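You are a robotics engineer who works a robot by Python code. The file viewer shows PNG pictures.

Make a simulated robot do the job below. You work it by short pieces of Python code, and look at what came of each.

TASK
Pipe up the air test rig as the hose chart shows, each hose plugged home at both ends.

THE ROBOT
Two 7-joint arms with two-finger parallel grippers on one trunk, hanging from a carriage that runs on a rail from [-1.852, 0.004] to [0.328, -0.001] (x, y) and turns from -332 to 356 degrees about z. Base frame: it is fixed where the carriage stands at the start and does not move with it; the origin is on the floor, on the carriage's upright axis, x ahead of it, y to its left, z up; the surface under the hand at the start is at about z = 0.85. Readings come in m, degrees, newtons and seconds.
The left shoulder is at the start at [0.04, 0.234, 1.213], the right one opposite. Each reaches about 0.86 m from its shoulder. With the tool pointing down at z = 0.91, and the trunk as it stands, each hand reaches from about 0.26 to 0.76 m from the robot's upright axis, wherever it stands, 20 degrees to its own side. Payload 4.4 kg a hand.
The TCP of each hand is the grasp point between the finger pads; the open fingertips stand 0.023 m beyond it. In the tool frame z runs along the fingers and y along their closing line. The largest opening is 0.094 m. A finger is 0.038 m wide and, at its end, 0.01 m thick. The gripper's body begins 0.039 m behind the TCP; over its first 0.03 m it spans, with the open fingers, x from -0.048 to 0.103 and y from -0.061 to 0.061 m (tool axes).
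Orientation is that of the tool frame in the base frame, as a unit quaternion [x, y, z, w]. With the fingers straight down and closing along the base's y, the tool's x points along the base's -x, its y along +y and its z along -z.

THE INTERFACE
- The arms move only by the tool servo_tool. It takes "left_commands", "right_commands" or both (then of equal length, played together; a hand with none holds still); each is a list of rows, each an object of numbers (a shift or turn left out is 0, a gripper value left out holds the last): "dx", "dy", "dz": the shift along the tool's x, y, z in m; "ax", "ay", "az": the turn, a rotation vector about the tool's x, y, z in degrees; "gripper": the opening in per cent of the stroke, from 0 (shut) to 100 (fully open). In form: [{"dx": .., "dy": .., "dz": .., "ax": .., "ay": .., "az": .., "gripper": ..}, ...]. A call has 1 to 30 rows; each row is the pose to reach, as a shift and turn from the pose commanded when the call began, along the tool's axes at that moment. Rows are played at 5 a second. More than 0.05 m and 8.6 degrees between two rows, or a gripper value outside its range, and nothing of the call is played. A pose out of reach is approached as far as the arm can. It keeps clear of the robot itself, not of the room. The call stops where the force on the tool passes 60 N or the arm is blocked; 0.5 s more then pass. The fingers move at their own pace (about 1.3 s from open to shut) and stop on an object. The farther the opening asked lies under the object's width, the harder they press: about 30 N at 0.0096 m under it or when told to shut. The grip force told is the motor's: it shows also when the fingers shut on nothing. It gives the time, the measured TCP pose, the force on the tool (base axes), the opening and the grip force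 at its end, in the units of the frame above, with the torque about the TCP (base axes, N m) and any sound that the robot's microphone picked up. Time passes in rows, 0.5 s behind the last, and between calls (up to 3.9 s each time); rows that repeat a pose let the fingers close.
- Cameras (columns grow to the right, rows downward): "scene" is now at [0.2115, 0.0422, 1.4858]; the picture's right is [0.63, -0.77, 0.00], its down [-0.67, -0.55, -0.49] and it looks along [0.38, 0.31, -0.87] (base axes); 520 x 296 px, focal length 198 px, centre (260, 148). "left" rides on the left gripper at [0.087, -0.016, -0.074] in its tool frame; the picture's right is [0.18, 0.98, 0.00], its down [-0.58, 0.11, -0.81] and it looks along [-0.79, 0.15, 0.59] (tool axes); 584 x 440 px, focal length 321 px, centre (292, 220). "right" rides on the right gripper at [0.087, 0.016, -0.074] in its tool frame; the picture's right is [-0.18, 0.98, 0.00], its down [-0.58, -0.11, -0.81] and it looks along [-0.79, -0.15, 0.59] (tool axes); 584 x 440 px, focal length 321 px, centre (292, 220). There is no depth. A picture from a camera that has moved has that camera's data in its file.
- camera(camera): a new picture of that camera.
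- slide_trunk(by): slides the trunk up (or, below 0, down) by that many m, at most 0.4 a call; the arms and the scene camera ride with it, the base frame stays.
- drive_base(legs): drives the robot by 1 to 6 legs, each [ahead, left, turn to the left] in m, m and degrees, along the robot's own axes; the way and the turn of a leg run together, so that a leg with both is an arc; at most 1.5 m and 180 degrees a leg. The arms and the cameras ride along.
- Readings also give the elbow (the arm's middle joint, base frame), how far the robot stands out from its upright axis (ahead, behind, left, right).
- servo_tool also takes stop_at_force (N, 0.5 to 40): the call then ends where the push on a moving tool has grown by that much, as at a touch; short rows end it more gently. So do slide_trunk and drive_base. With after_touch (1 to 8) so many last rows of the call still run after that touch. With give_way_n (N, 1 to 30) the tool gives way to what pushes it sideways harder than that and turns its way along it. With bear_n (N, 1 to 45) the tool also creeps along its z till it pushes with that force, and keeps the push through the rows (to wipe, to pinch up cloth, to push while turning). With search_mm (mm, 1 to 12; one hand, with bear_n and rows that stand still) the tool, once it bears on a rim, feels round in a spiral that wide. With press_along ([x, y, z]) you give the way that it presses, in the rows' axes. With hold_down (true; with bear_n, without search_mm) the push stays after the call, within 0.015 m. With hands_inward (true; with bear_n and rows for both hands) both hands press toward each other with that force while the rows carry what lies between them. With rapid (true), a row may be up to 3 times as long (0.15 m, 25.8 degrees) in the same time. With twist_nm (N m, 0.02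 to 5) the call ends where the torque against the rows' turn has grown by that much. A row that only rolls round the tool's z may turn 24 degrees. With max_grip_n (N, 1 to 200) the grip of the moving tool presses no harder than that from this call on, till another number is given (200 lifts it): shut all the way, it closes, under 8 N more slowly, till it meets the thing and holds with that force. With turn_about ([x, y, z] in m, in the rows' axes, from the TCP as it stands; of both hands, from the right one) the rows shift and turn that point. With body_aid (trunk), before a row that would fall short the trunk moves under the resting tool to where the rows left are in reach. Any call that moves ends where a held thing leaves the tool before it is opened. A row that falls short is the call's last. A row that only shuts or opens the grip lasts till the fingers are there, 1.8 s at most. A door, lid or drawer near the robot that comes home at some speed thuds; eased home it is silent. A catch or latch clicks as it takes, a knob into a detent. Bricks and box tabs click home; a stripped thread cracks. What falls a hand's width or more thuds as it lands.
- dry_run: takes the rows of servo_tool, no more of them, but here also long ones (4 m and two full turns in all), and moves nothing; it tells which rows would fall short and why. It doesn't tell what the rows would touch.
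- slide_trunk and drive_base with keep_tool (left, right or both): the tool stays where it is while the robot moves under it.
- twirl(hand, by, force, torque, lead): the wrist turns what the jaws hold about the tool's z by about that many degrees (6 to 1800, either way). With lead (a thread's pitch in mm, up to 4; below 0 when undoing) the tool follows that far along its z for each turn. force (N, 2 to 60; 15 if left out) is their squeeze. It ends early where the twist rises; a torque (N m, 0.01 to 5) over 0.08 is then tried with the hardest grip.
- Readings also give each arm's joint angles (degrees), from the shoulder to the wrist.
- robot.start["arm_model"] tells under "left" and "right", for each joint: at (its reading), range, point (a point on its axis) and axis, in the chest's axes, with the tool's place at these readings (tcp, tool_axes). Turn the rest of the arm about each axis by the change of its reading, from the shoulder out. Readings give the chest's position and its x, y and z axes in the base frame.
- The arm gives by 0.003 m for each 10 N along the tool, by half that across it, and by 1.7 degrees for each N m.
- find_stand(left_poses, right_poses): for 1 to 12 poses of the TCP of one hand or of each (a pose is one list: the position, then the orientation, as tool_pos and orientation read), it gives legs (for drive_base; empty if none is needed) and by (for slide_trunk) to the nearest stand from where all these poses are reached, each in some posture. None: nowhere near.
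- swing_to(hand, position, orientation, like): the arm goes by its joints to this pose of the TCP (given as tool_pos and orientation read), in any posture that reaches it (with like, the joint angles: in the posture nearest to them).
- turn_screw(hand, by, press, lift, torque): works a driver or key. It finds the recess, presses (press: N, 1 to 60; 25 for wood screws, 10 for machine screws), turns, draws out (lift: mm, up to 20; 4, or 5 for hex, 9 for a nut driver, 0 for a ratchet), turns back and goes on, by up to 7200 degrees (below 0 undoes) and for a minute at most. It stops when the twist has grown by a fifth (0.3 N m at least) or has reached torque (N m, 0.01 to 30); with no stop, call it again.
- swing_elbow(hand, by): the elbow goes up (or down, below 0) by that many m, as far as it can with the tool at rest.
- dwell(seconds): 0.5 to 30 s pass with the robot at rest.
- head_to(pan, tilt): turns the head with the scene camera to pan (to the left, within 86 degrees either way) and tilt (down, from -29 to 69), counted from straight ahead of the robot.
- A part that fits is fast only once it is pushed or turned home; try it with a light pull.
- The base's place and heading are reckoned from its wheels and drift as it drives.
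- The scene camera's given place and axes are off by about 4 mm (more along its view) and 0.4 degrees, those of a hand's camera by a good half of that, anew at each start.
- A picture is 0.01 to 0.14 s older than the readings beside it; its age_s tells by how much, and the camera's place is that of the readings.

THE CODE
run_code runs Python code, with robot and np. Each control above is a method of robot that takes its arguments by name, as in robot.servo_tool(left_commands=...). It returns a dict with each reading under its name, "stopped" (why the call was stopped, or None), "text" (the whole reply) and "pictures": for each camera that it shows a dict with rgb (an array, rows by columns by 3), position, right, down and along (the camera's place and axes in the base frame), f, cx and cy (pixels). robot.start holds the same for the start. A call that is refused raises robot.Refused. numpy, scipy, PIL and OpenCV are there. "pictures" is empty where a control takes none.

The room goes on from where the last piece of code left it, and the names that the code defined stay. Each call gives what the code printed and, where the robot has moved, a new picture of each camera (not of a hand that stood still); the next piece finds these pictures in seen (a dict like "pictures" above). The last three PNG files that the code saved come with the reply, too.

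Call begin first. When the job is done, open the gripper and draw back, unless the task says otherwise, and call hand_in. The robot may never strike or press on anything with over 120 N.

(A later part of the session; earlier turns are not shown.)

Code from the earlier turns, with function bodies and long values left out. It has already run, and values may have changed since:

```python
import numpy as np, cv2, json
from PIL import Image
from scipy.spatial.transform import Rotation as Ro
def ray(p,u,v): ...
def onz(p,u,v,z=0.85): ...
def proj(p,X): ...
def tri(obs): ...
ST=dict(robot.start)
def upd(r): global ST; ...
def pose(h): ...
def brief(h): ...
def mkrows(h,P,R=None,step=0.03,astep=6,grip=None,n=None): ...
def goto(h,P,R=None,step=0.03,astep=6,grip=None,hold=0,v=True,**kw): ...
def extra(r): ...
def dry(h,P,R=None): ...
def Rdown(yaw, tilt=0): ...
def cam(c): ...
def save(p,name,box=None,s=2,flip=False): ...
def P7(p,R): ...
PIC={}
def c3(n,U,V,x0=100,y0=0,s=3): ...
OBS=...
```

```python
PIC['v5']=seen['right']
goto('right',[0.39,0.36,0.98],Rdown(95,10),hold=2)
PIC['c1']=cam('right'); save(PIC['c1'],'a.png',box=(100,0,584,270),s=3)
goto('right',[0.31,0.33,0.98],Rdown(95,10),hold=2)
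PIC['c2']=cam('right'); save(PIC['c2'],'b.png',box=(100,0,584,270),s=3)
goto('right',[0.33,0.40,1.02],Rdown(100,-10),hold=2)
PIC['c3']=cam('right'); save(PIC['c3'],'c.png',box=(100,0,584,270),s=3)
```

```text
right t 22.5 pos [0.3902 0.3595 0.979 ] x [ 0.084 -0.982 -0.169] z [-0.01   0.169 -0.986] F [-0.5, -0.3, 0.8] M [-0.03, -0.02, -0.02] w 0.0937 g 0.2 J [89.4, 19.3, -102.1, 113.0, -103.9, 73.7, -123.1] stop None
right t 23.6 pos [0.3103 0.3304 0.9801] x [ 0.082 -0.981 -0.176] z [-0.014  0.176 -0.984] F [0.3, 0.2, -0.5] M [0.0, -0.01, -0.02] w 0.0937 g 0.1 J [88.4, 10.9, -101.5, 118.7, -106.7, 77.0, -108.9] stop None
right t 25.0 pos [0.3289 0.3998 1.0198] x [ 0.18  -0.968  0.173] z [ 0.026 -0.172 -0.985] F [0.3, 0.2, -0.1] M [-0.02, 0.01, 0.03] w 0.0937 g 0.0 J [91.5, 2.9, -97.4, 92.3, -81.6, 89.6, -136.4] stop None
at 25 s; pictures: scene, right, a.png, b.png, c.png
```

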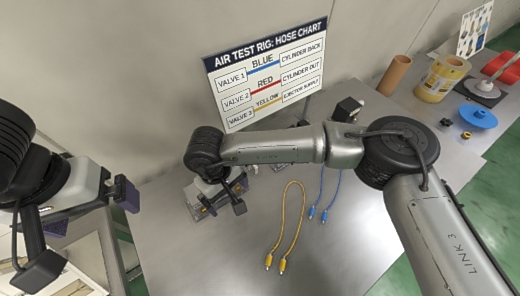

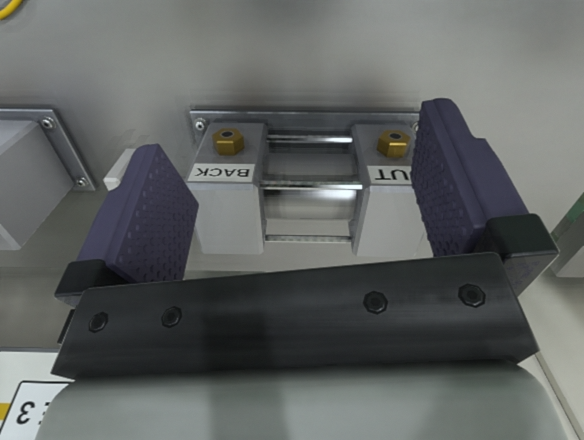

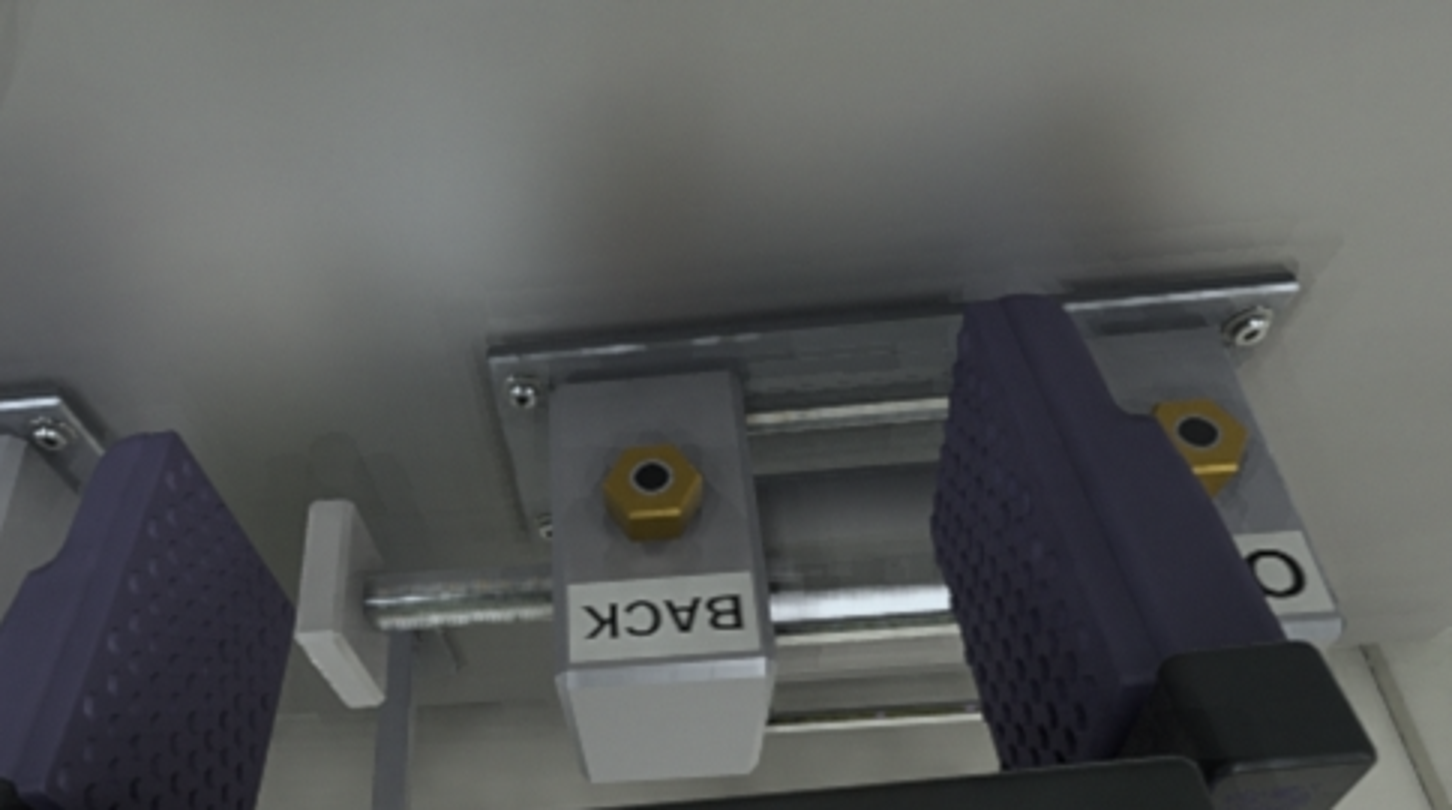

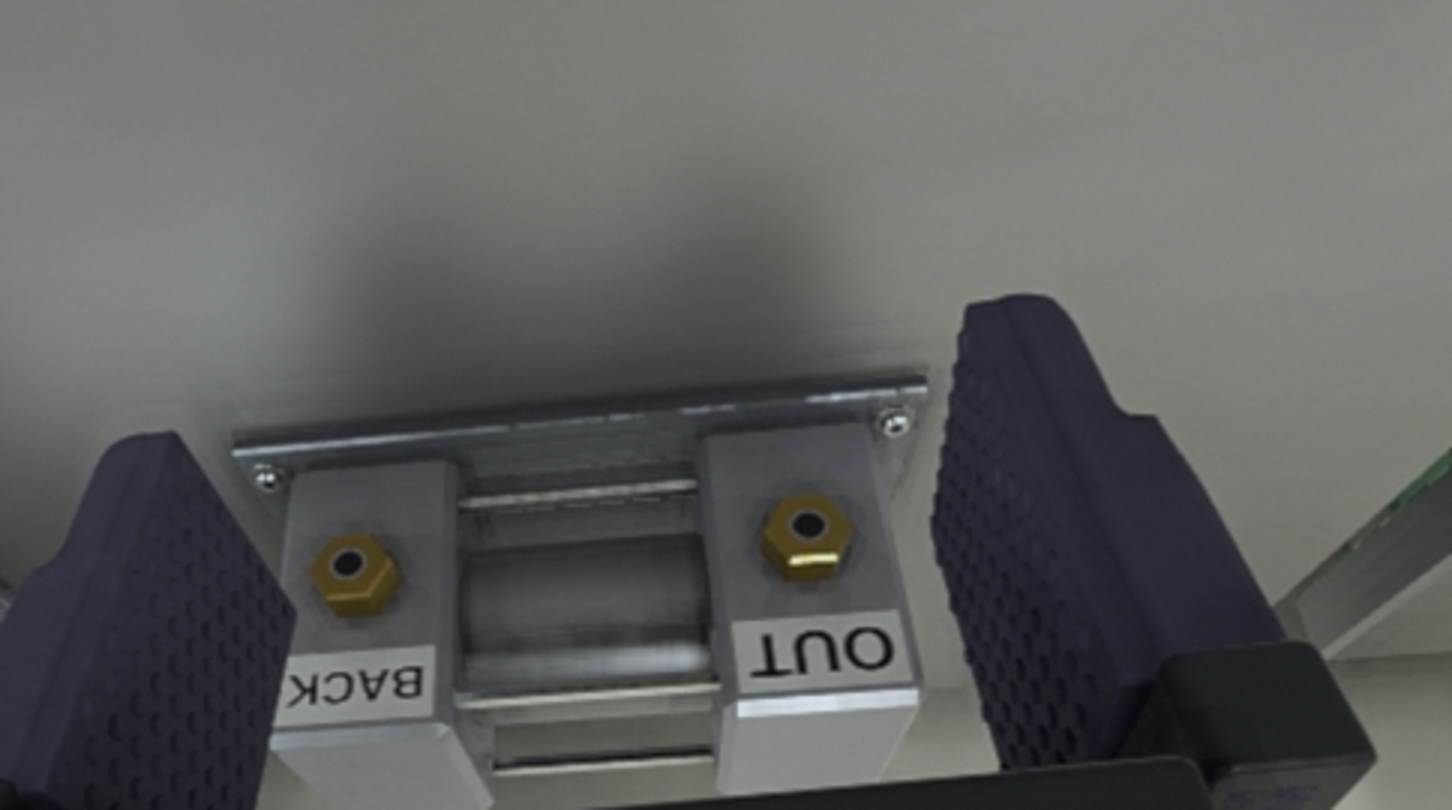

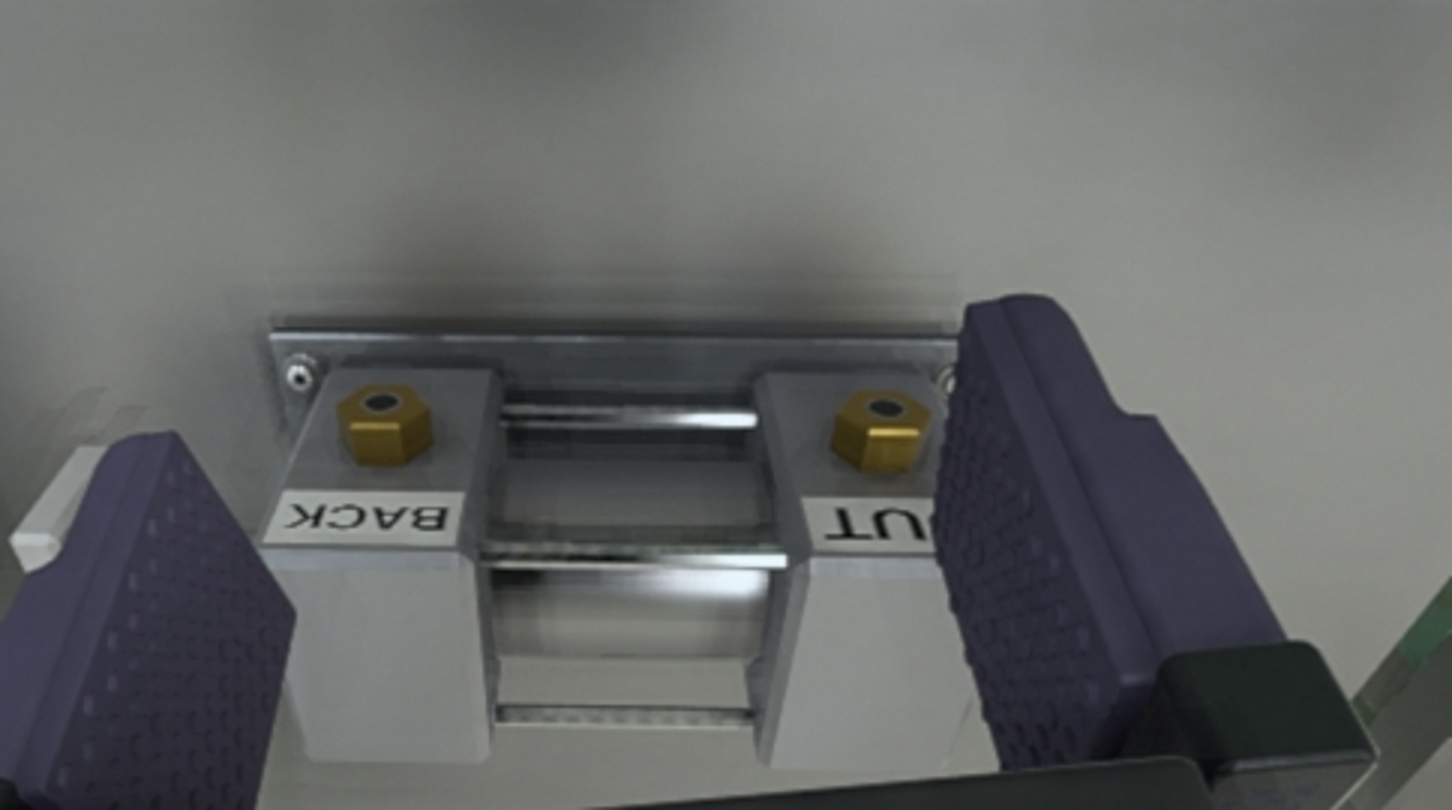

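```python
OBS.update(back=[c3('c1',651,476),c3('c2',347,564),c3('c3',381,401),(PIC['v5'],554.5,101.5)],
 out=[c3('c1',1197,432),c3('c2',808,525),c3('c3',885,408)],
 cs1=[c3('c1',522,393),c3('c2',267,479),c3('c3',300,374)],
 cl1=[c3('c1',753,571),c3('c2',435,645),c3('c3',466,492)],
 cl2=[c3('c1',760,651),c3('c2',434,716),c3('c3',459,546)],
 cb=[c3('c1',487,351),c3('c2',232,446),c3('c3',270,333)],
)
OBS['s1'].append(c3('c1',49,434))
for k in ('back','out','cs1','cl1','cl2','cb','s1'):
    X,e=tri(OBS[k]);print(k,X,np.array(e).ravel())
goto('right',[0.47,0.28,1.02],Rdown(70,0))
goto('right',[0.555,0.27,0.94],Rdown(40,-10),hold=2)
PIC['b1']=cam('right'); save(PIC['b1'],'a.png',box=(100,0,484,270),s=3)
```

```text
back [0.3783 0.4412 0.8999] [-0.2  0.6 -0.3 -1.1 -0.7  2.3  1.7 -1.8]
out [0.2585 0.4392 0.9015] [ 0.9  0.2 -0.8 -0.5  0.1  0.5]
cs1 [0.4095 0.4536 0.8601] [ 0.7  0.3 -0.3 -0.5 -0.5  0.3]
cl1 [0.3561 0.4505 0.9216] [ 0.7  0.3 -0.3 -0.6 -0.4  0.4]
cl2 [0.356  0.4515 0.9413] [ 1.6 -0.1 -0.5 -0.7 -1.2  0.9]
cb [0.4173 0.4446 0.8537] [ 0.6  0.9 -0.4 -0.8 -0.3  0.1]
s1 [0.5412 0.4542 0.858 ] [-0.9 -0.2  0.3  1.9  0.9 -1.1  0.4 -0.6]
right t 26.8 pos [0.4702 0.2808 1.02  ] x [-0.343 -0.939 -0.   ] z [ 0.003 -0.    -1.   ] F [0.1, 0.2, -0.5] M [0.01, -0.01, 0.01] w 0.0937 g 0.0 J [94.0, 34.7, -100.7, 122.0, -91.8, 81.2, -107.4] stop None
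right t 28.7 pos [0.5552 0.2689 0.94  ] x [-0.757 -0.63   0.175] z [-0.132 -0.115 -0.985] F [-0.3, 0.1, -0.1] M [0.0, -0.02, 0.01] w 0.0937 g 0.1 J [85.1, 43.0, -103.1, 109.7, -88.8, 77.3, -98.5] stop None
at 29 s; pictures: scene, right, a.png
```

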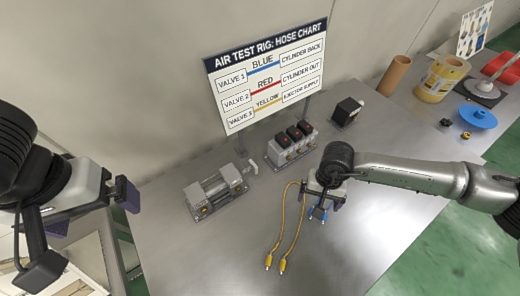

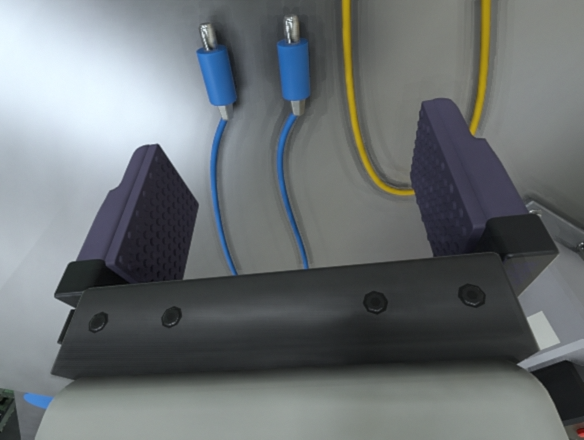

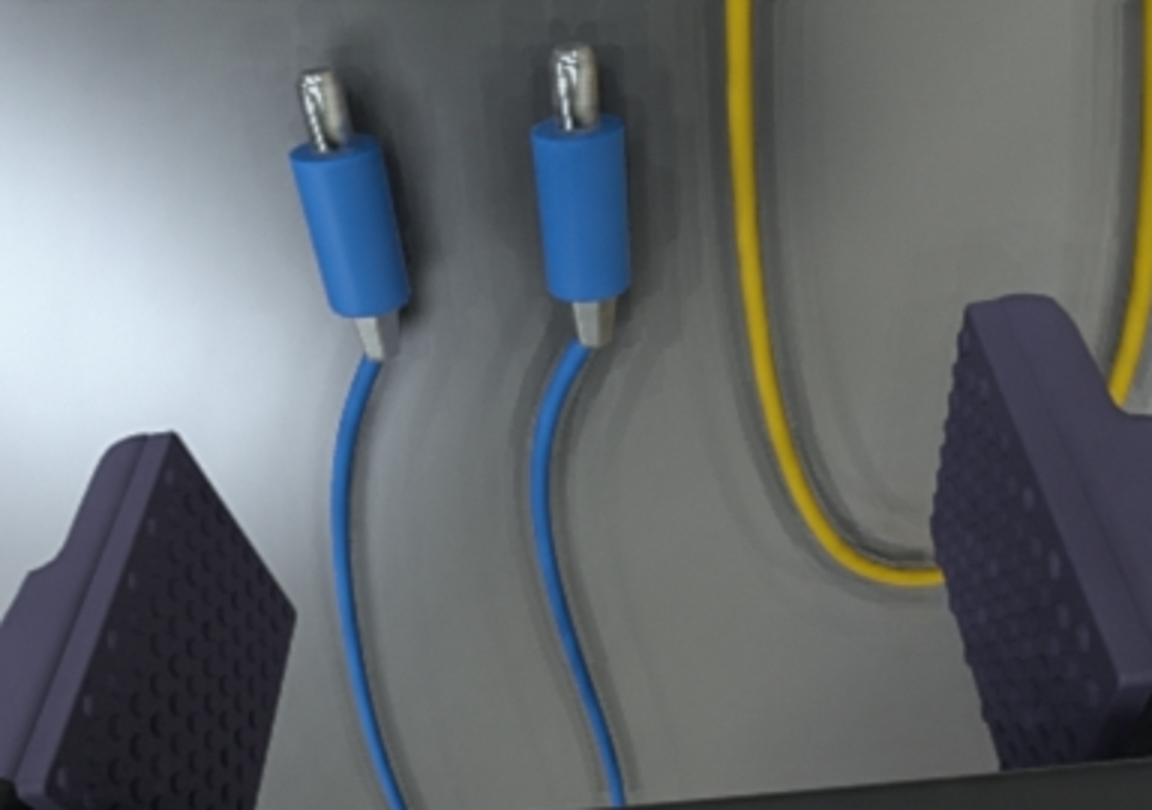

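```python
goto('right',[0.52,0.24,0.93],Rdown(40,0),hold=2)
PIC['b2']=cam('right'); save(PIC['b2'],'a.png',box=(100,0,484,270),s=3)
goto('right',[0.55,0.2,1.15],Rdown(40,0))
J=ST['right_joint angles']; like=list(J); like[4]=J[4]+180; like[5]=-J[5]
try:
    r=upd(robot.swing_to(hand='right',position=[0.55,0.2,1.15],orientation=[float(x) for x in Rdown(215,0).as_quat()],like=like)); brief('right'); print(extra(r))
except robot.Refused as e: print('refused',e)
```

```text
right t 29.7 pos [0.5198 0.2402 0.9311] x [-0.77  -0.638 -0.004] z [-0.     0.006 -1.   ] F [0.1, -0.5, 0.0] M [-0.04, -0.02, 0.02] w 0.0937 g 0.0 J [85.8, 43.9, -107.2, 122.9, -104.0, 74.5, -82.9] stop None
right t 31.8 pos [0.5503 0.2016 1.1498] x [-0.763 -0.646  0.002] z [-0.002 -0.001 -1.   ] F [0.7, 0.5, -0.1] M [-0.06, 0.04, -0.02] w 0.0937 g 0.1 J [108.9, 53.8, -93.9, 127.6, -74.1, 92.2, -91.0] stop None
right t 36.6 pos [0.5501 0.1991 1.1511] x [0.819 0.574 0.002] z [ 0.002  0.001 -1.   ] F [-0.1, 0.9, -0.2] M [-0.02, -0.01, -0.03] w 0.0937 g 0.0 J [106.6, 54.1, -92.1, 128.4, 104.6, -92.9, -85.1] stop None
at 37 s; pictures: scene, right, a.png
```

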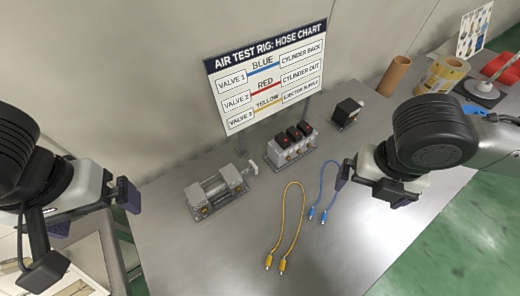

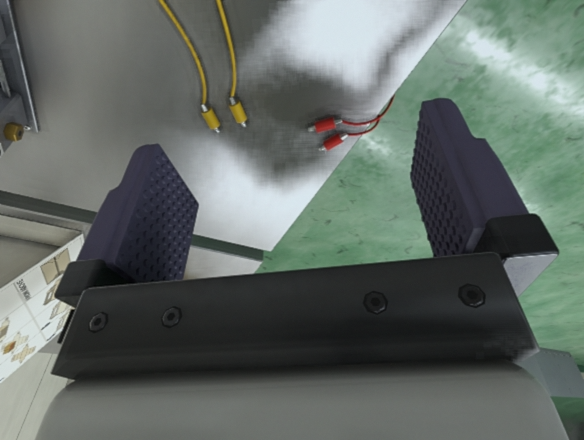

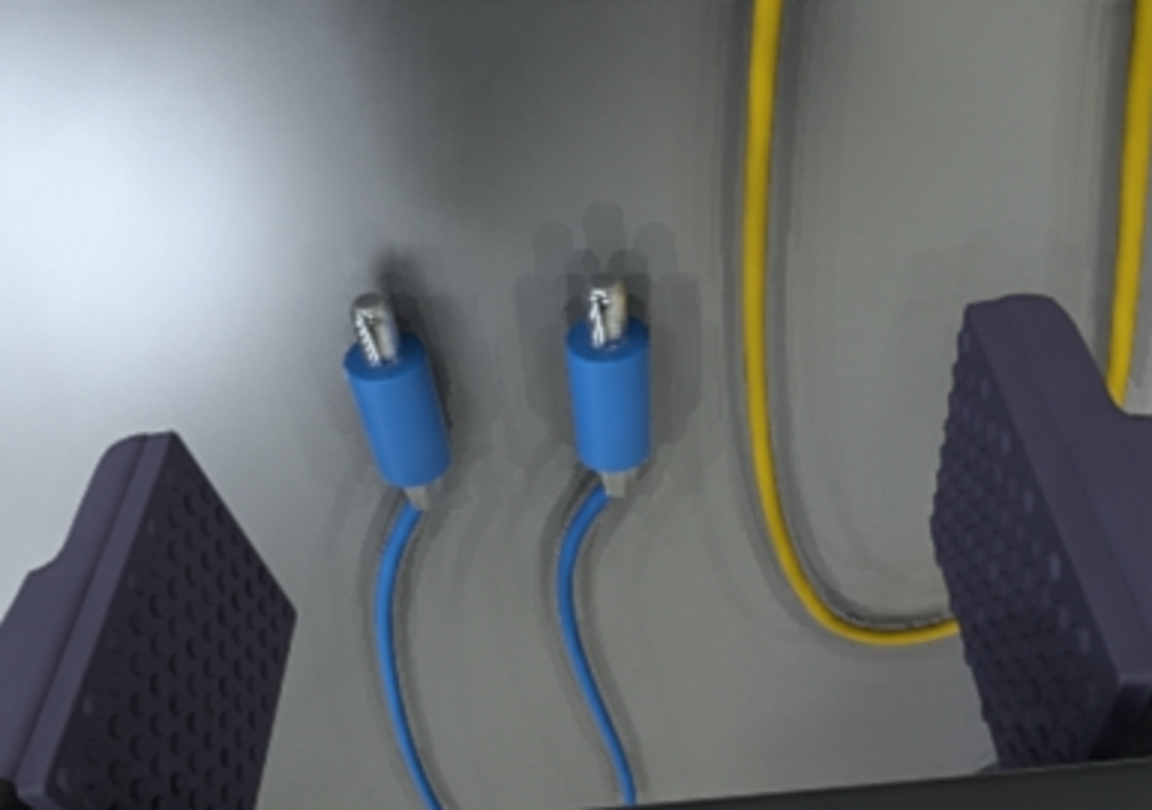

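```python
PIC['h1']=seen['right']
goto('right',[0.53,0.235,0.92],Rdown(215,0),hold=2)
PIC['b3']=cam('right'); save(PIC['b3'],'a.png',box=(100,0,484,270),s=3)
goto('right',[0.565,0.205,0.905],Rdown(135,10),hold=2)
PIC['b4']=cam('right'); save(PIC['b4'],'b.png',box=(100,0,484,270),s=3)
```

```text
right t 38.8 pos [0.5297 0.237  0.9171] x [ 0.82   0.572 -0.002] z [-0.002 -0.001 -1.   ] F [0.3, -0.8, 0.5] M [0.02, -0.01, 0.0] w 0.0937 g 0.0 J [83.7, 45.0, -106.5, 121.7, 74.8, -74.8, -80.2] stop None
right t 42.2 pos [0.5645 0.2034 0.9075] x [ 0.699 -0.693 -0.177] z [-0.125  0.125 -0.984] F [0.2, -0.1, -0.6] M [0.01, 0.0, 0.01] w 0.0937 g 0.1 J [75.9, 57.8, -99.9, 123.8, 73.3, -66.5, -11.5] stop None
at 42 s; pictures: scene, right, a.png, b.png
```

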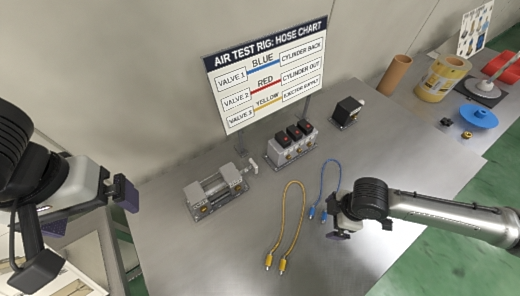

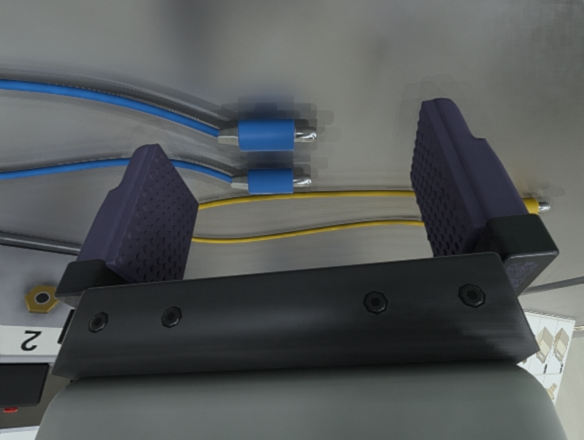

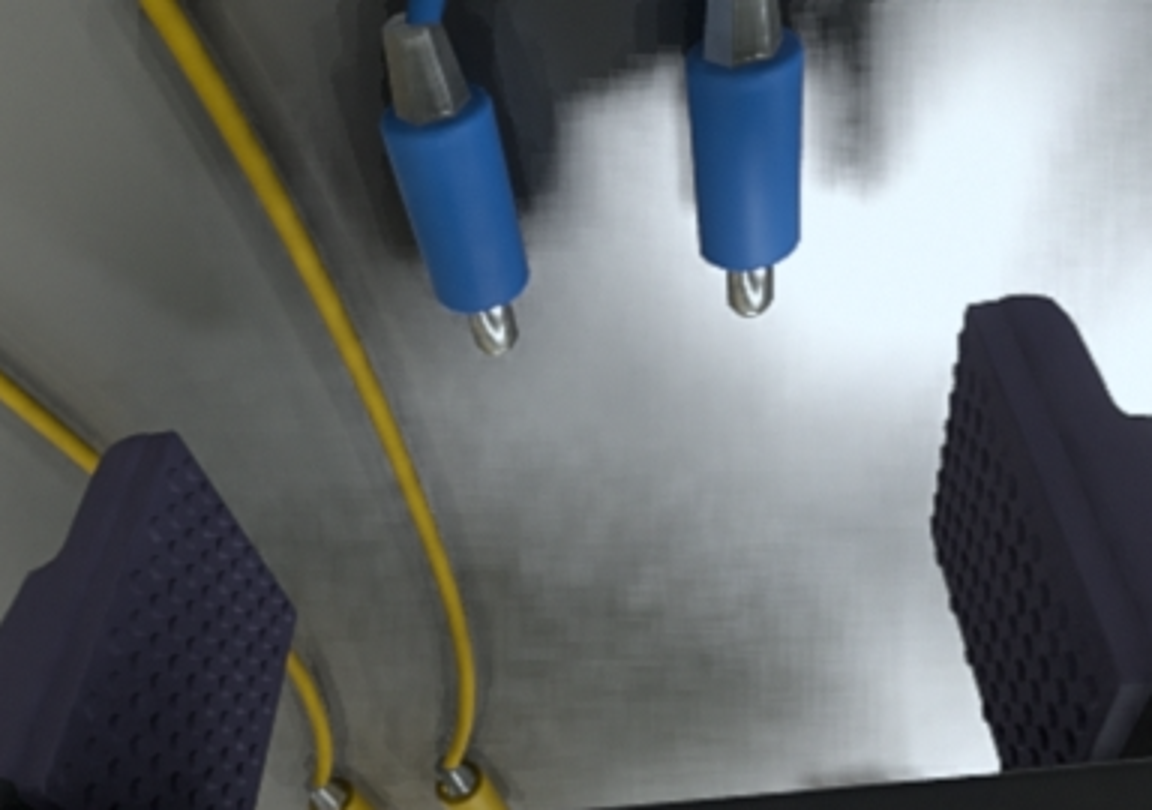

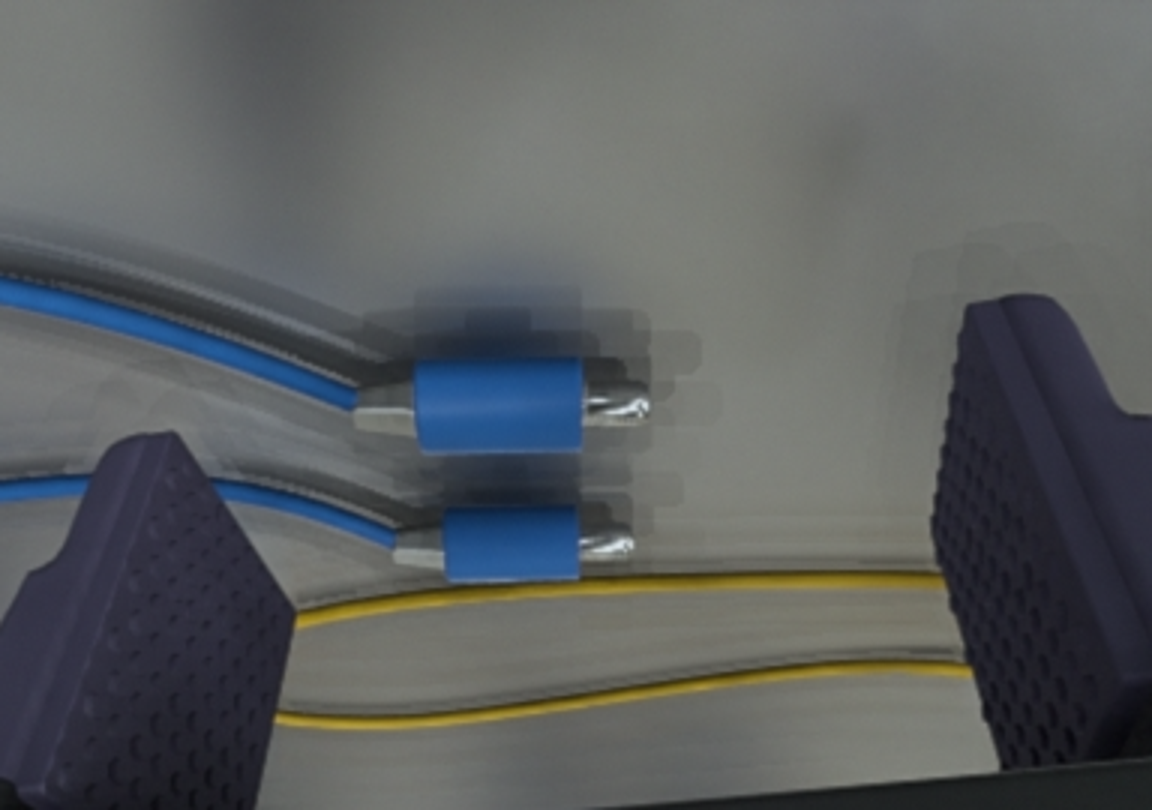

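```python
from scipy.optimize import least_squares
from scipy.spatial import ConvexHull
CAL=np.zeros(6)
def cal(p,c=None):
    if c is None:c=CAL
    M=np.stack([p['right'],p['down'],p['along']],1)
    M2=M@Ro.from_rotvec(c[3:]).as_matrix()
    q=dict(p);q['position']=p['position']+M@c[:3];q['right'],q['down'],q['along']=M2.T
    return q
def projN(p,X):
    d=np.atleast_2d(X)-p['position']; z=d@p['along']
    return np.stack([p['cx']+p['f']*(d@p['right'])/z,p['cy']+p['f']*(d@p['down'])/z],1)
def chroma(rgb,col):
    a=rgb.astype(np.float32);R,G,B=a[...,0],a[...,1],a[...,2]
    if col=='blue':return B-R
    if col=='red':return R-(G+B)/2
    if col=='yellow':return (R+G)/2-B
def contour(p,col,seed,k=4,op=9,fr=0.5):
    ch=chroma(p['rgb'],col); u,v=int(seed[0]),int(seed[1])
    th=np.median(ch[v-2:v+3,u-2:u+3])*fr
    big=cv2.resize(ch,None,fx=k,fy=k,interpolation=cv2.INTER_CUBIC)
    m=(big>th).astype(np.uint8)
    n,lab=cv2.connectedComponents(m); m=(lab==lab[v*k,u*k]).astype(np.uint8)
    c=max(cv2.findContours(m,cv2.RETR_EXTERNAL,cv2.CHAIN_APPROX_NONE)[0],key=len)[:,0,:]
    return ((c+0.5)/k)[::4]
def axv(yaw,pitch): return np.array([np.cos(pitch)*np.cos(yaw),np.cos(pitch)*np.sin(yaw),np.sin(pitch)])
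def circ(C,a,r,n=36):
    e1=np.cross(a,[0,0,1.]);e1/=np.linalg.norm(e1);e2=np.cross(a,e1);t=np.linspace(0,2*np.pi,n,endpoint=False)
    return C+r*(np.outer(np.cos(t),e1)+np.outer(np.sin(t),e2))
def sil(p,C,a,r,L):
    return projN(p,np.vstack([circ(C+a*L/2,a,r),circ(C-a*L/2,a,r)]))
def sdist(pts,S):
    eq=ConvexHull(S).equations
    return (pts@eq[:,:2].T+eq[:,2]).max(1)
seeds=dict(A=dict(b1=(582,215),b2=(609,410),b3=(457,210),b4=(510,545)),B=dict(b1=(350,230),b2=(397,425),b3=(747,160),b4=(498,405)))
CON={k:{n:contour(PIC[n],'blue',(100+U/3,V/3)) for n,(U,V) in s.items()} for k,s in seeds.items()}
keys=list(OBS); X0=np.array([tri(OBS[k])[0] for k in keys])
def res(x):
    c=x[:6];r,L=x[6:8];out=[c[:3]/0.003,c[3:]/0.005]
    for i,k in enumerate('AB'):
        q=x[8+5*i:13+5*i]
        for n,pts in CON[k].items():
            out.append(sdist(pts,sil(cal(PIC[n],c),q[:3],axv(q[3],q[4]),r,L))*3/np.sqrt(len(pts)))
    X=x[18:].reshape(-1,3)
    for Xi,k in zip(X,keys):
        for p,u,v in OBS[k]: out.append((proj(cal(p,c),Xi)-[u,v])*0.5)
    return np.concatenate(out)
x0=np.r_[np.zeros(6),0.008,0.03,0.535,0.26,0.858,np.radians(218),0,0.558,0.228,0.858,np.radians(218),0,X0.ravel()]
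s=least_squares(res,x0,loss='soft_l1',f_scale=0.3,x_scale=0.001)
x=s.x;print('cal',x[:3],np.degrees(x[3:6]),'r,L',x[6:8],s.cost)
for i in range(2):print(x[8+5*i:11+5*i],np.degrees(x[11+5*i:13+5*i]))
for k,Xi in zip(keys,x[18:].reshape(-1,3)):print(k,Xi,np.array([proj(cal(p,x[:6]),Xi)-[u,v] for p,u,v in OBS[k]]).round(1).ravel())
tiles=[]
for n in ('b1','b2','b3','b4'):
    im=cv2.resize(PIC[n]['rgb'],None,fx=3,fy=3,interpolation=cv2.INTER_CUBIC)
    for i,k in enumerate('AB'):
        q=x[8+5*i:13+5*i]
        for u,v in sil(cal(PIC[n],x[:6]),q[:3],axv(q[3],q[4]),x[6],x[7]):cv2.circle(im,(int(u*3),int(v*3)),1,(255,0,0),-1)
    tiles.append(im[0:650,550:1150])
Image.fromarray(np.vstack([np.hstack(tiles[:2]),np.hstack(tiles[2:])])).save('a.png')
```

```text
cal [-0.0001  0.0001 -0.0053] [-0.0582 -0.1738  0.7768] r,L [0.0072 0.024 ] 72.5779893523274
[0.5387 0.259  0.8599] [214.7447   5.4943]
[0.5612 0.2248 0.8597] [213.7007   2.5996]
p1 [0.5874 0.4383 0.9012] [ 0.  -0.3 -1.7  0.5  0.4  0.3  0.3 -1.3]
p2 [0.6381 0.4376 0.901 ] [ 0.2 -0.2 -1.4  0.6  0.4  0.   0.  -1.1]
p3 [0.6889 0.4374 0.9005] [ 0.3 -0.2 -1.4  0.9  0.4 -0.   0.1 -0.9]
s1 [0.5396 0.4532 0.8585] [-1.1 -0.8 -0.3  0.7  0.5 -2.2  5.2  2.4]
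s2 [0.7361 0.4509 0.8581] [-0.  -0.3 -1.3  0.5  0.5  0.5  0.8 -1.2]
l1a [0.5663 0.4514 0.9214] [-0.3  0.   0.6  0.2 -0.  -0.5]
l1b [0.5666 0.4511 0.9417] [-0.2 -0.5  0.5  1.3 -0.  -0.4]
l2a [0.6168 0.4497 0.9218] [-0.2 -0.  -2.7  1.1  0.3 -0.1  0.6 -1.5]
l2b [0.617  0.45   0.9414] [ 0.  -0.4 -1.7  0.2  0.3  0.8  0.4 -0.8]
l2c [0.6594 0.4491 0.9212] [ 0.7 -0.4 -0.9  0.5  0.9  0.4 -0.3 -1.4]
l2d [0.6595 0.4493 0.9415] [ 0.2 -0.3 -1.3  0.3  0.5  0.5  0.2 -1. ]
l3a [0.6678 0.4496 0.921 ] [ 0.1 -0.2 -1.2  0.7  0.4  0.1  0.3 -0.8]
b1 [0.5318 0.4443 0.855 ] [-0.9 -0.3  0.5  0.6  0.4 -0.5]
b2 [0.7446 0.4422 0.8523] [ 0.3 -0.5 -1.4  1.9  0.4 -0.4]
sol1 [0.5716 0.4608 0.9484] [-0.1 -0.7 -1.7  0.6  0.1  0.3  1.2 -0.5]
back [0.3781 0.4369 0.9023] [-0.2  0.2  0.3 -0.1 -0.4  0.9  0.1 -6.2]
out [0.2577 0.4374 0.904 ] [-0.1 -0.2 -0.1  0.2  0.2  0. ]
cs1 [0.4098 0.4505 0.8607] [-0.1 -0.1  0.2  0.1 -0.2 -0. ]
cl1 [0.3565 0.4479 0.9233] [-0.  -0.1  0.4  0.1 -0.3 -0. ]
cl2 [0.3568 0.4487 0.9432] [ 0.7 -0.5  0.1  0.1 -1.4  0.3]
cb [0.4176 0.4414 0.8541] [-0.1  0.4  0.  -0.2  0.1 -0.2]
at 42 s; pictures: a.png
```

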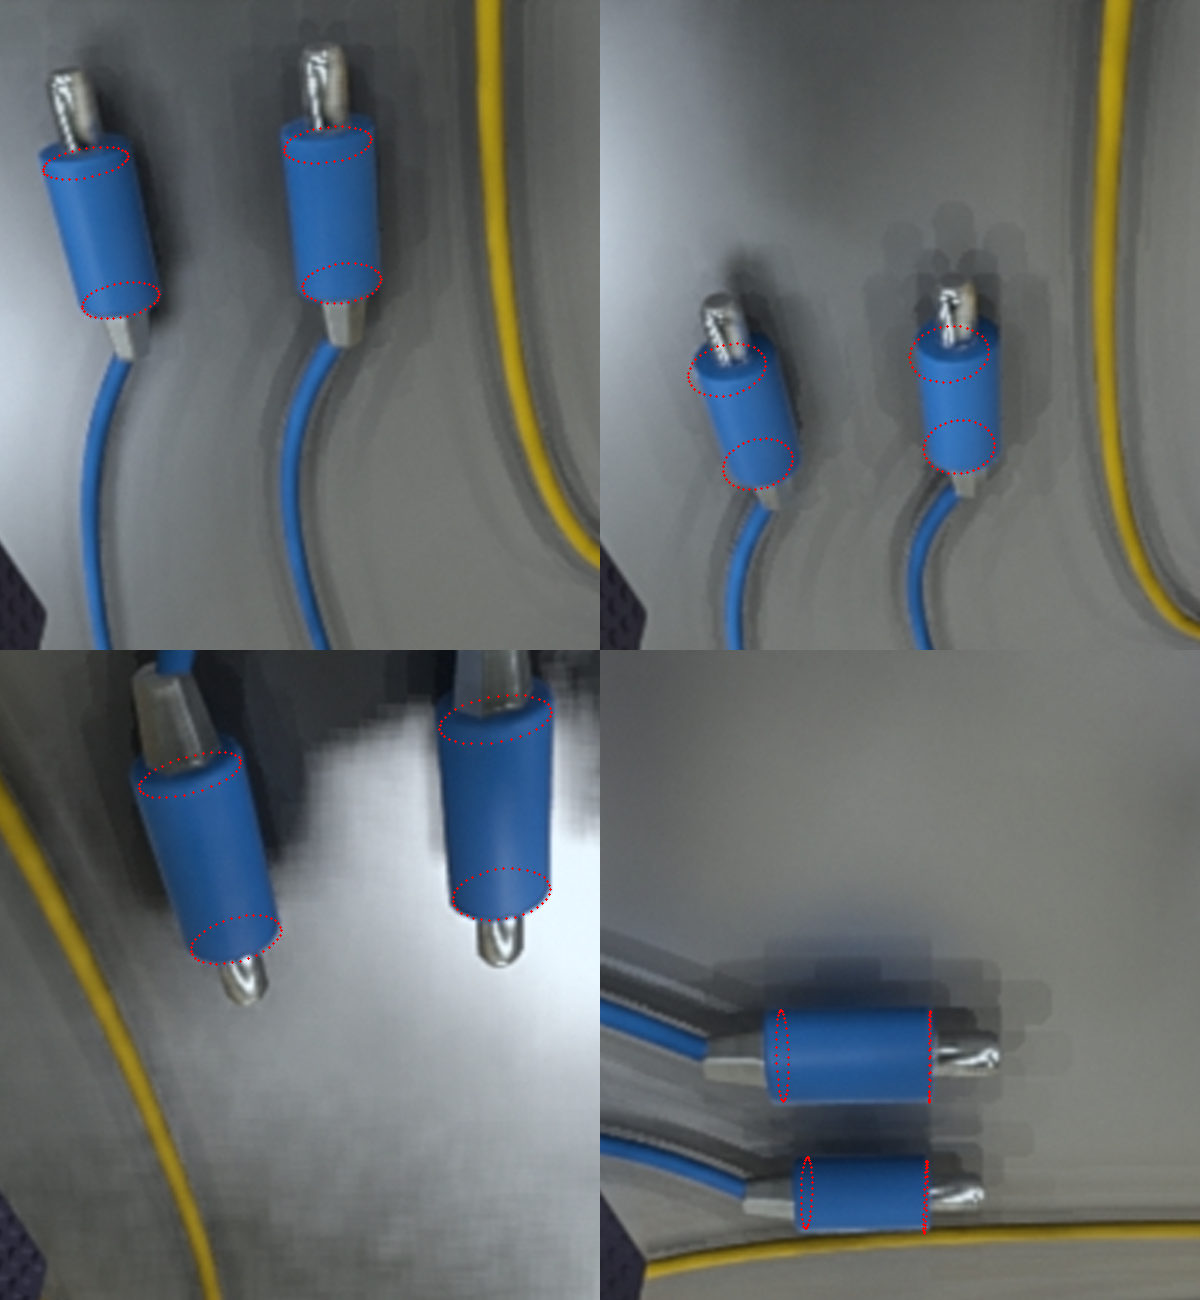

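```python
for i in range(3):
    r=robot.camera(camera='right');p=r['pictures']['right'];print(p['position'],p['along'],p['age_s'],r.get('right_tool_pos'))
r=upd(robot.dwell(seconds=0.5));brief('right');print(r['right_orientation'])
p=cam('right');P,R=pose('right')
MT=dict(position=R.inv().apply(p['position']-P),right=R.inv().apply(p['right']),down=R.inv().apply(p['down']),along=R.inv().apply(p['along']),f=p['f'],cx=p['cx'],cy=p['cy'])
print(MT)
for c in (np.zeros(6),x[:6]):
  for X in ([0.019,-0.047,0.023],[-0.019,-0.047,0.023],[0.019,0.047,0.023],[-0.019,0.047,0.023]):
    print(X,(proj(cal(MT,c),X)-[100,0])*3)
def hullpts(pts,tol=0.5):
    d=sdist(pts,pts); return pts[d>-tol]
CON={k:{n:hullpts(contour(PIC[n],'blue',(100+U/3,V/3))) for n,(U,V) in s.items()} for k,s in seeds.items()}
for k in CON:
    for n in CON[k]: print(k,n,len(CON[k][n]),CON[k][n].min(0),CON[k][n].max(0))
```

```text
[0.6222 0.1232 0.9642] [-0.5244  0.7281 -0.4414] 0.108 None
[0.6222 0.1232 0.9642] [-0.5244  0.7281 -0.4414] 0.108 None
[0.6222 0.1232 0.9642] [-0.5244  0.7281 -0.4414] 0.108 None
right t 42.7 pos [0.5645 0.2035 0.9077] x [ 0.699 -0.693 -0.177] z [-0.125  0.125 -0.984] F [0.1, -0.9, -0.2] M [-0.01, -0.02, 0.03] w 0.0937 g 0.0 J [75.9, 57.8, -99.9, 123.9, 73.3, -66.5, -11.5] stop None
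[0.921, -0.379, -0.082, -0.034]
{'position': array([ 0.0859,  0.0164, -0.0731]), 'right': array([-0.1845,  0.9829, -0.0017]), 'down': array([-0.5805, -0.1104, -0.8067]), 'along': array([-0.793 , -0.1479,  0.5909]), 'f': 320.8, 'cx': 292.0, 'cy': 220.0}
[0.019, -0.047, 0.023] [171.3617 404.6952]
[-0.019, -0.047, 0.023] [298.1718 598.3553]
[0.019, 0.047, 0.023] [962.2146 276.1406]
[-0.019, 0.047, 0.023] [926.1057 518.2735]
[0.019, -0.047, 0.023] [189.5743 419.2106]
[-0.019, -0.047, 0.023] [310.7966 602.4278]
[0.019, 0.047, 0.023] [943.089  287.0767]
[-0.019, 0.047, 0.023] [915.0693 517.102 ]
A b1 144 [277.125  40.625] [308.875 100.625]
A b2 112 [289.125 108.125] [315.625 157.375]
A b3 154 [228.625  32.125] [275.875 104.375]
A b4 128 [247.625 169.875] [293.125 193.625]
B b1 136 [196.625  48.375] [234.875 105.875]
B b2 107 [215.125 116.125] [248.625 162.375]
B b3 149 [329.625  12.375] [368.125  90.625]
B b4 163 [237.875 119.625] [294.375 151.125]
at 43 s; pictures: scene
```

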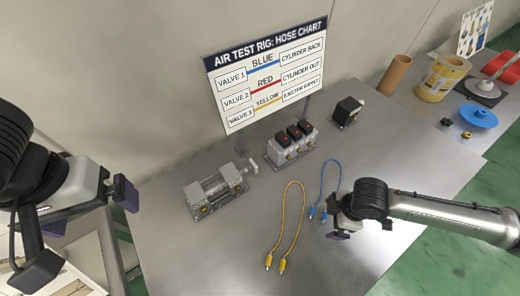

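```python
names=['v1','v2','v3','v4','v5','c1','c2','c3','b1','b2','b3','b4']
idn={id(PIC[n]):i for i,n in enumerate(names)}
OBS['p2'].append((PIC['b4'],42,297.5))
OBS['p1'].append((PIC['v5'],281,156.5));OBS['p2'].append((PIC['v5'],228,169.5))
def adj(p,c,e):
    q=cal(p,c);q['position']=q['position']+e[:3];Rr=Ro.from_rotvec(e[3:]).as_matrix()
    for k in ('right','down','along'):q[k]=Rr@q[k]
    return q
nP=len(names)
def res(x):
    c=x[:6];r,L=x[6:8];E=x[18:18+6*nP].reshape(-1,6)
    out=[c[:3]/0.002,c[3:]/0.004,(E[:,:3]/0.0006).ravel(),(E[:,3:]/0.002).ravel()]
    Q=[adj(PIC[n],c,E[i]) for i,n in enumerate(names)]
    for i,k in enumerate('AB'):
        q=x[8+5*i:13+5*i]
        for n,pts in CON[k].items():
            out.append(sdist(pts,sil(Q[names.index(n)],q[:3],axv(q[3],q[4]),r,L))*8/np.sqrt(len(pts)))
    X=x[18+6*nP:].reshape(-1,3)
    for Xi,k in zip(X,keys):
        for p,u,v in OBS[k]: out.append((proj(Q[idn[id(p)]],Xi)-[u,v])/0.4)
    return np.concatenate(out)
x0=np.r_[np.zeros(6),0.0075,0.026,0.535,0.26,0.858,np.radians(215),0,0.558,0.228,0.858,np.radians(215),0,np.zeros(6*nP),X0.ravel()]
s=least_squares(res,x0,loss='soft_l1',f_scale=2,x_scale=0.001,max_nfev=40)
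x=s.x;print('cal',x[:3],np.degrees(x[3:6]),'r,L',x[6:8],s.cost)
Cov=np.linalg.inv(s.jac.T@s.jac);print('sd',np.sqrt(np.diag(Cov))[:13])
E=x[18:18+6*nP].reshape(-1,6);print(np.c_[E[:,:3]*1000,np.degrees(E[:,3:])].round(2))
for i in range(2):print(x[8+5*i:11+5*i],np.degrees(x[11+5*i:13+5*i]))
Q=[adj(PIC[n],x[:6],E[i]) for i,n in enumerate(names)]
for k,Xi in zip(keys,x[18+6*nP:].reshape(-1,3)):print(k,Xi,np.array([proj(Q[idn[id(p)]],Xi)-[u,v] for p,u,v in OBS[k]]).round(1).ravel())
xBA=x.copy()
```

```text
cal [-0.0003 -0.0012 -0.0008] [0.1376 0.1138 0.0869] r,L [0.007 0.025] 79.28777403085091
sd [0.0006 0.0011 0.001  0.0027 0.0026 0.0021 0.0001 0.0002 0.0004 0.0004 0.0014 0.0061 0.0136]
[[-0.17 -0.01 -0.04 -0.02  0.03 -0.03]
 [ 0.48  0.55  0.23  0.09 -0.03 -0.05]
 [ 0.47  0.05  0.03  0.07 -0.08 -0.01]
 [-0.49 -0.25  0.25 -0.08  0.05  0.06]
 [-0.35 -0.79 -0.58 -0.19  0.1   0.03]
 [-0.19  0.17 -0.31  0.   -0.03  0.04]
 [ 0.07 -0.24 -0.45 -0.09  0.02 -0.03]
 [ 0.15  0.39  0.5   0.07  0.05 -0.01]
 [-0.23  0.55  0.16  0.06  0.02 -0.01]
 [ 0.3  -0.79  1.06 -0.04 -0.11 -0.02]
 [ 0.28 -0.12 -0.26  0.   -0.02  0.02]
 [-0.3   0.36 -0.41  0.02 -0.02 -0.01]]
[0.5386 0.2588 0.8583] [213.8845  -0.0213]
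[0.5612 0.2255 0.8584] [214.1075   0.6362]
p1 [0.5874 0.438  0.8994] [ 0.  -0.   0.1 -0.2  0.  -0.3 -0.1  0.  -0.1  0.6]
p2 [0.6375 0.438  0.8995] [ 0.   0.3  0.1  0.1  0.  -0.1 -0.3  0.2 -0.   0.1  0.1 -1.5]
p3 [0.6875 0.4381 0.8993] [ 0.1  0.  -0.   0.1 -0.1 -0.2 -0.1  0.1]
s1 [0.5401 0.4523 0.8574] [-0.3 -0.   0.2  0.4  0.2 -0.5  0.1 -0.1]
s2 [0.7343 0.452  0.8576] [-0.1  0.  -0.1 -0.3  0.1  0.5  0.3 -0.1]
l1a [0.5662 0.4501 0.9196] [ 0.2  0.4 -0.  -0.4 -0.3  0. ]
l1b [0.5664 0.45   0.9393] [ 0.3 -0.3  0.   0.3 -0.2  0. ]
l2a [0.616  0.4496 0.9198] [-0.1  0.3 -0.9  0.5  0.1 -0.6  0.5 -0.5]
l2b [0.6163 0.4498 0.9392] [-0.  -0.1 -0.  -0.3 -0.1  0.3  0.3  0.1]
l2c [0.6584 0.4497 0.9194] [ 0.2 -0.1  0.1 -0.1  0.4  0.2 -0.7 -0.2]
l2d [0.6582 0.4499 0.9395] [-0.1  0.   0.1 -0.3  0.   0.3  0.1  0. ]
l3a [0.6665 0.4501 0.9192] [-0.2  0.   0.1 -0.  -0.1 -0.1  0.1  0.2]
b1 [0.5328 0.4421 0.8547] [ 0.1 -0.  -0.1 -0.  -0.   0.1]
b2 [0.7424 0.4427 0.8523] [ 0.1 -0.6 -0.   0.5 -0.1 -0. ]
sol1 [0.5715 0.46   0.9458] [-0.2 -0.3  0.   0.3 -0.5 -0.2  0.5  0.4]
back [0.3775 0.4388 0.8989] [-0.   0.1 -0.1 -0.2 -0.   0.2  0.1 -0.1]
out [0.2573 0.4391 0.8989] [-0.  -0.  -0.1  0.   0.2  0. ]
cs1 [0.4095 0.4535 0.8569] [-0.1 -0.1  0.1  0.1  0.  -0. ]
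cl1 [0.3559 0.4505 0.9191] [-0.2  0.   0.1  0.1  0.1 -0.1]
cl2 [0.3559 0.4515 0.9389] [ 0.6 -0.3 -0.   0.  -0.6  0.3]
cb [0.4174 0.4444 0.8505] [-0.2  0.4 -0.1 -0.3  0.3 -0.2]
at 43 s; pictures: none, as the robot has not moved
```

```python
CAL=xBA[:6].copy()
PORT=dict(out=np.array([0.2573,0.4388,0.8992]),back=np.array([0.3775,0.4387,0.8992]),v1=np.array([0.5874,0.4381,0.8994]),v2=np.array([0.6375,0.4381,0.8994]),v3=np.array([0.6875,0.4381,0.8994]))
goto('right',[0.58,0.28,0.97],Rdown(100,0))
goto('right',[0.5874,0.37,0.916],Rdown(90,0),grip=32,hold=2)
dry('left',[0.42,0.36,0.97],Rdown(10,25))
goto('left',[0.25,0.36,1.1],Rdown(40,10));print(ST['left_elbow'])
goto('left',[0.42,0.37,0.99],Rdown(0,20),hold=2);print(ST['left_elbow'])
PIC['side']=cam('left');save(PIC['side'],'a.png',box=(100,0,484,290),s=3,flip=True)
```

```text
right t 44.6 pos [0.5795 0.2804 0.9685] x [ 0.168 -0.986  0.004] z [-0.001 -0.004 -1.   ] F [0.0, -0.5, -0.7] M [-0.02, -0.01, 0.0] w 0.0937 g 0.1 J [82.6, 45.4, -94.1, 111.9, 81.8, -83.5, 23.1] stop None
right t 45.9 pos [0.5885 0.3714 0.9167] x [ 0. -1.  0.] z [ 0.003  0.    -1.   ] F [-0.5, -0.5, -0.8] M [-0.03, -0.01, -0.01] w 0.0301 g 0.1 J [77.9, 32.1, -94.4, 90.3, 79.5, -79.6, 25.1] stop None
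every row is in reach
left t 47.8 pos [0.2519 0.3597 1.0986] x [-0.756 -0.632 -0.168] z [ 0.128  0.11  -0.986] F [0.0, -0.1, -0.4] M [-0.02, 0.03, 0.02] w 0.094 g 0.1 J [102.1, 40.6, -93.7, 138.6, 89.4, -84.7, 82.7] stop None
[-0.0304, 0.5346, 1.2763]
left t 49.7 pos [0.4193 0.3704 0.9908] x [-0.939  0.    -0.344] z [ 0.344  0.002 -0.939] F [-0.3, -0.1, 0.0] M [-0.04, -0.01, -0.02] w 0.094 g 0.2 J [88.0, 23.5, -99.7, 113.0, 71.5, -64.8, 38.3] stop None
[0.0834, 0.5263, 1.1959]
at 50 s; pictures: scene, right, left, a.png
```

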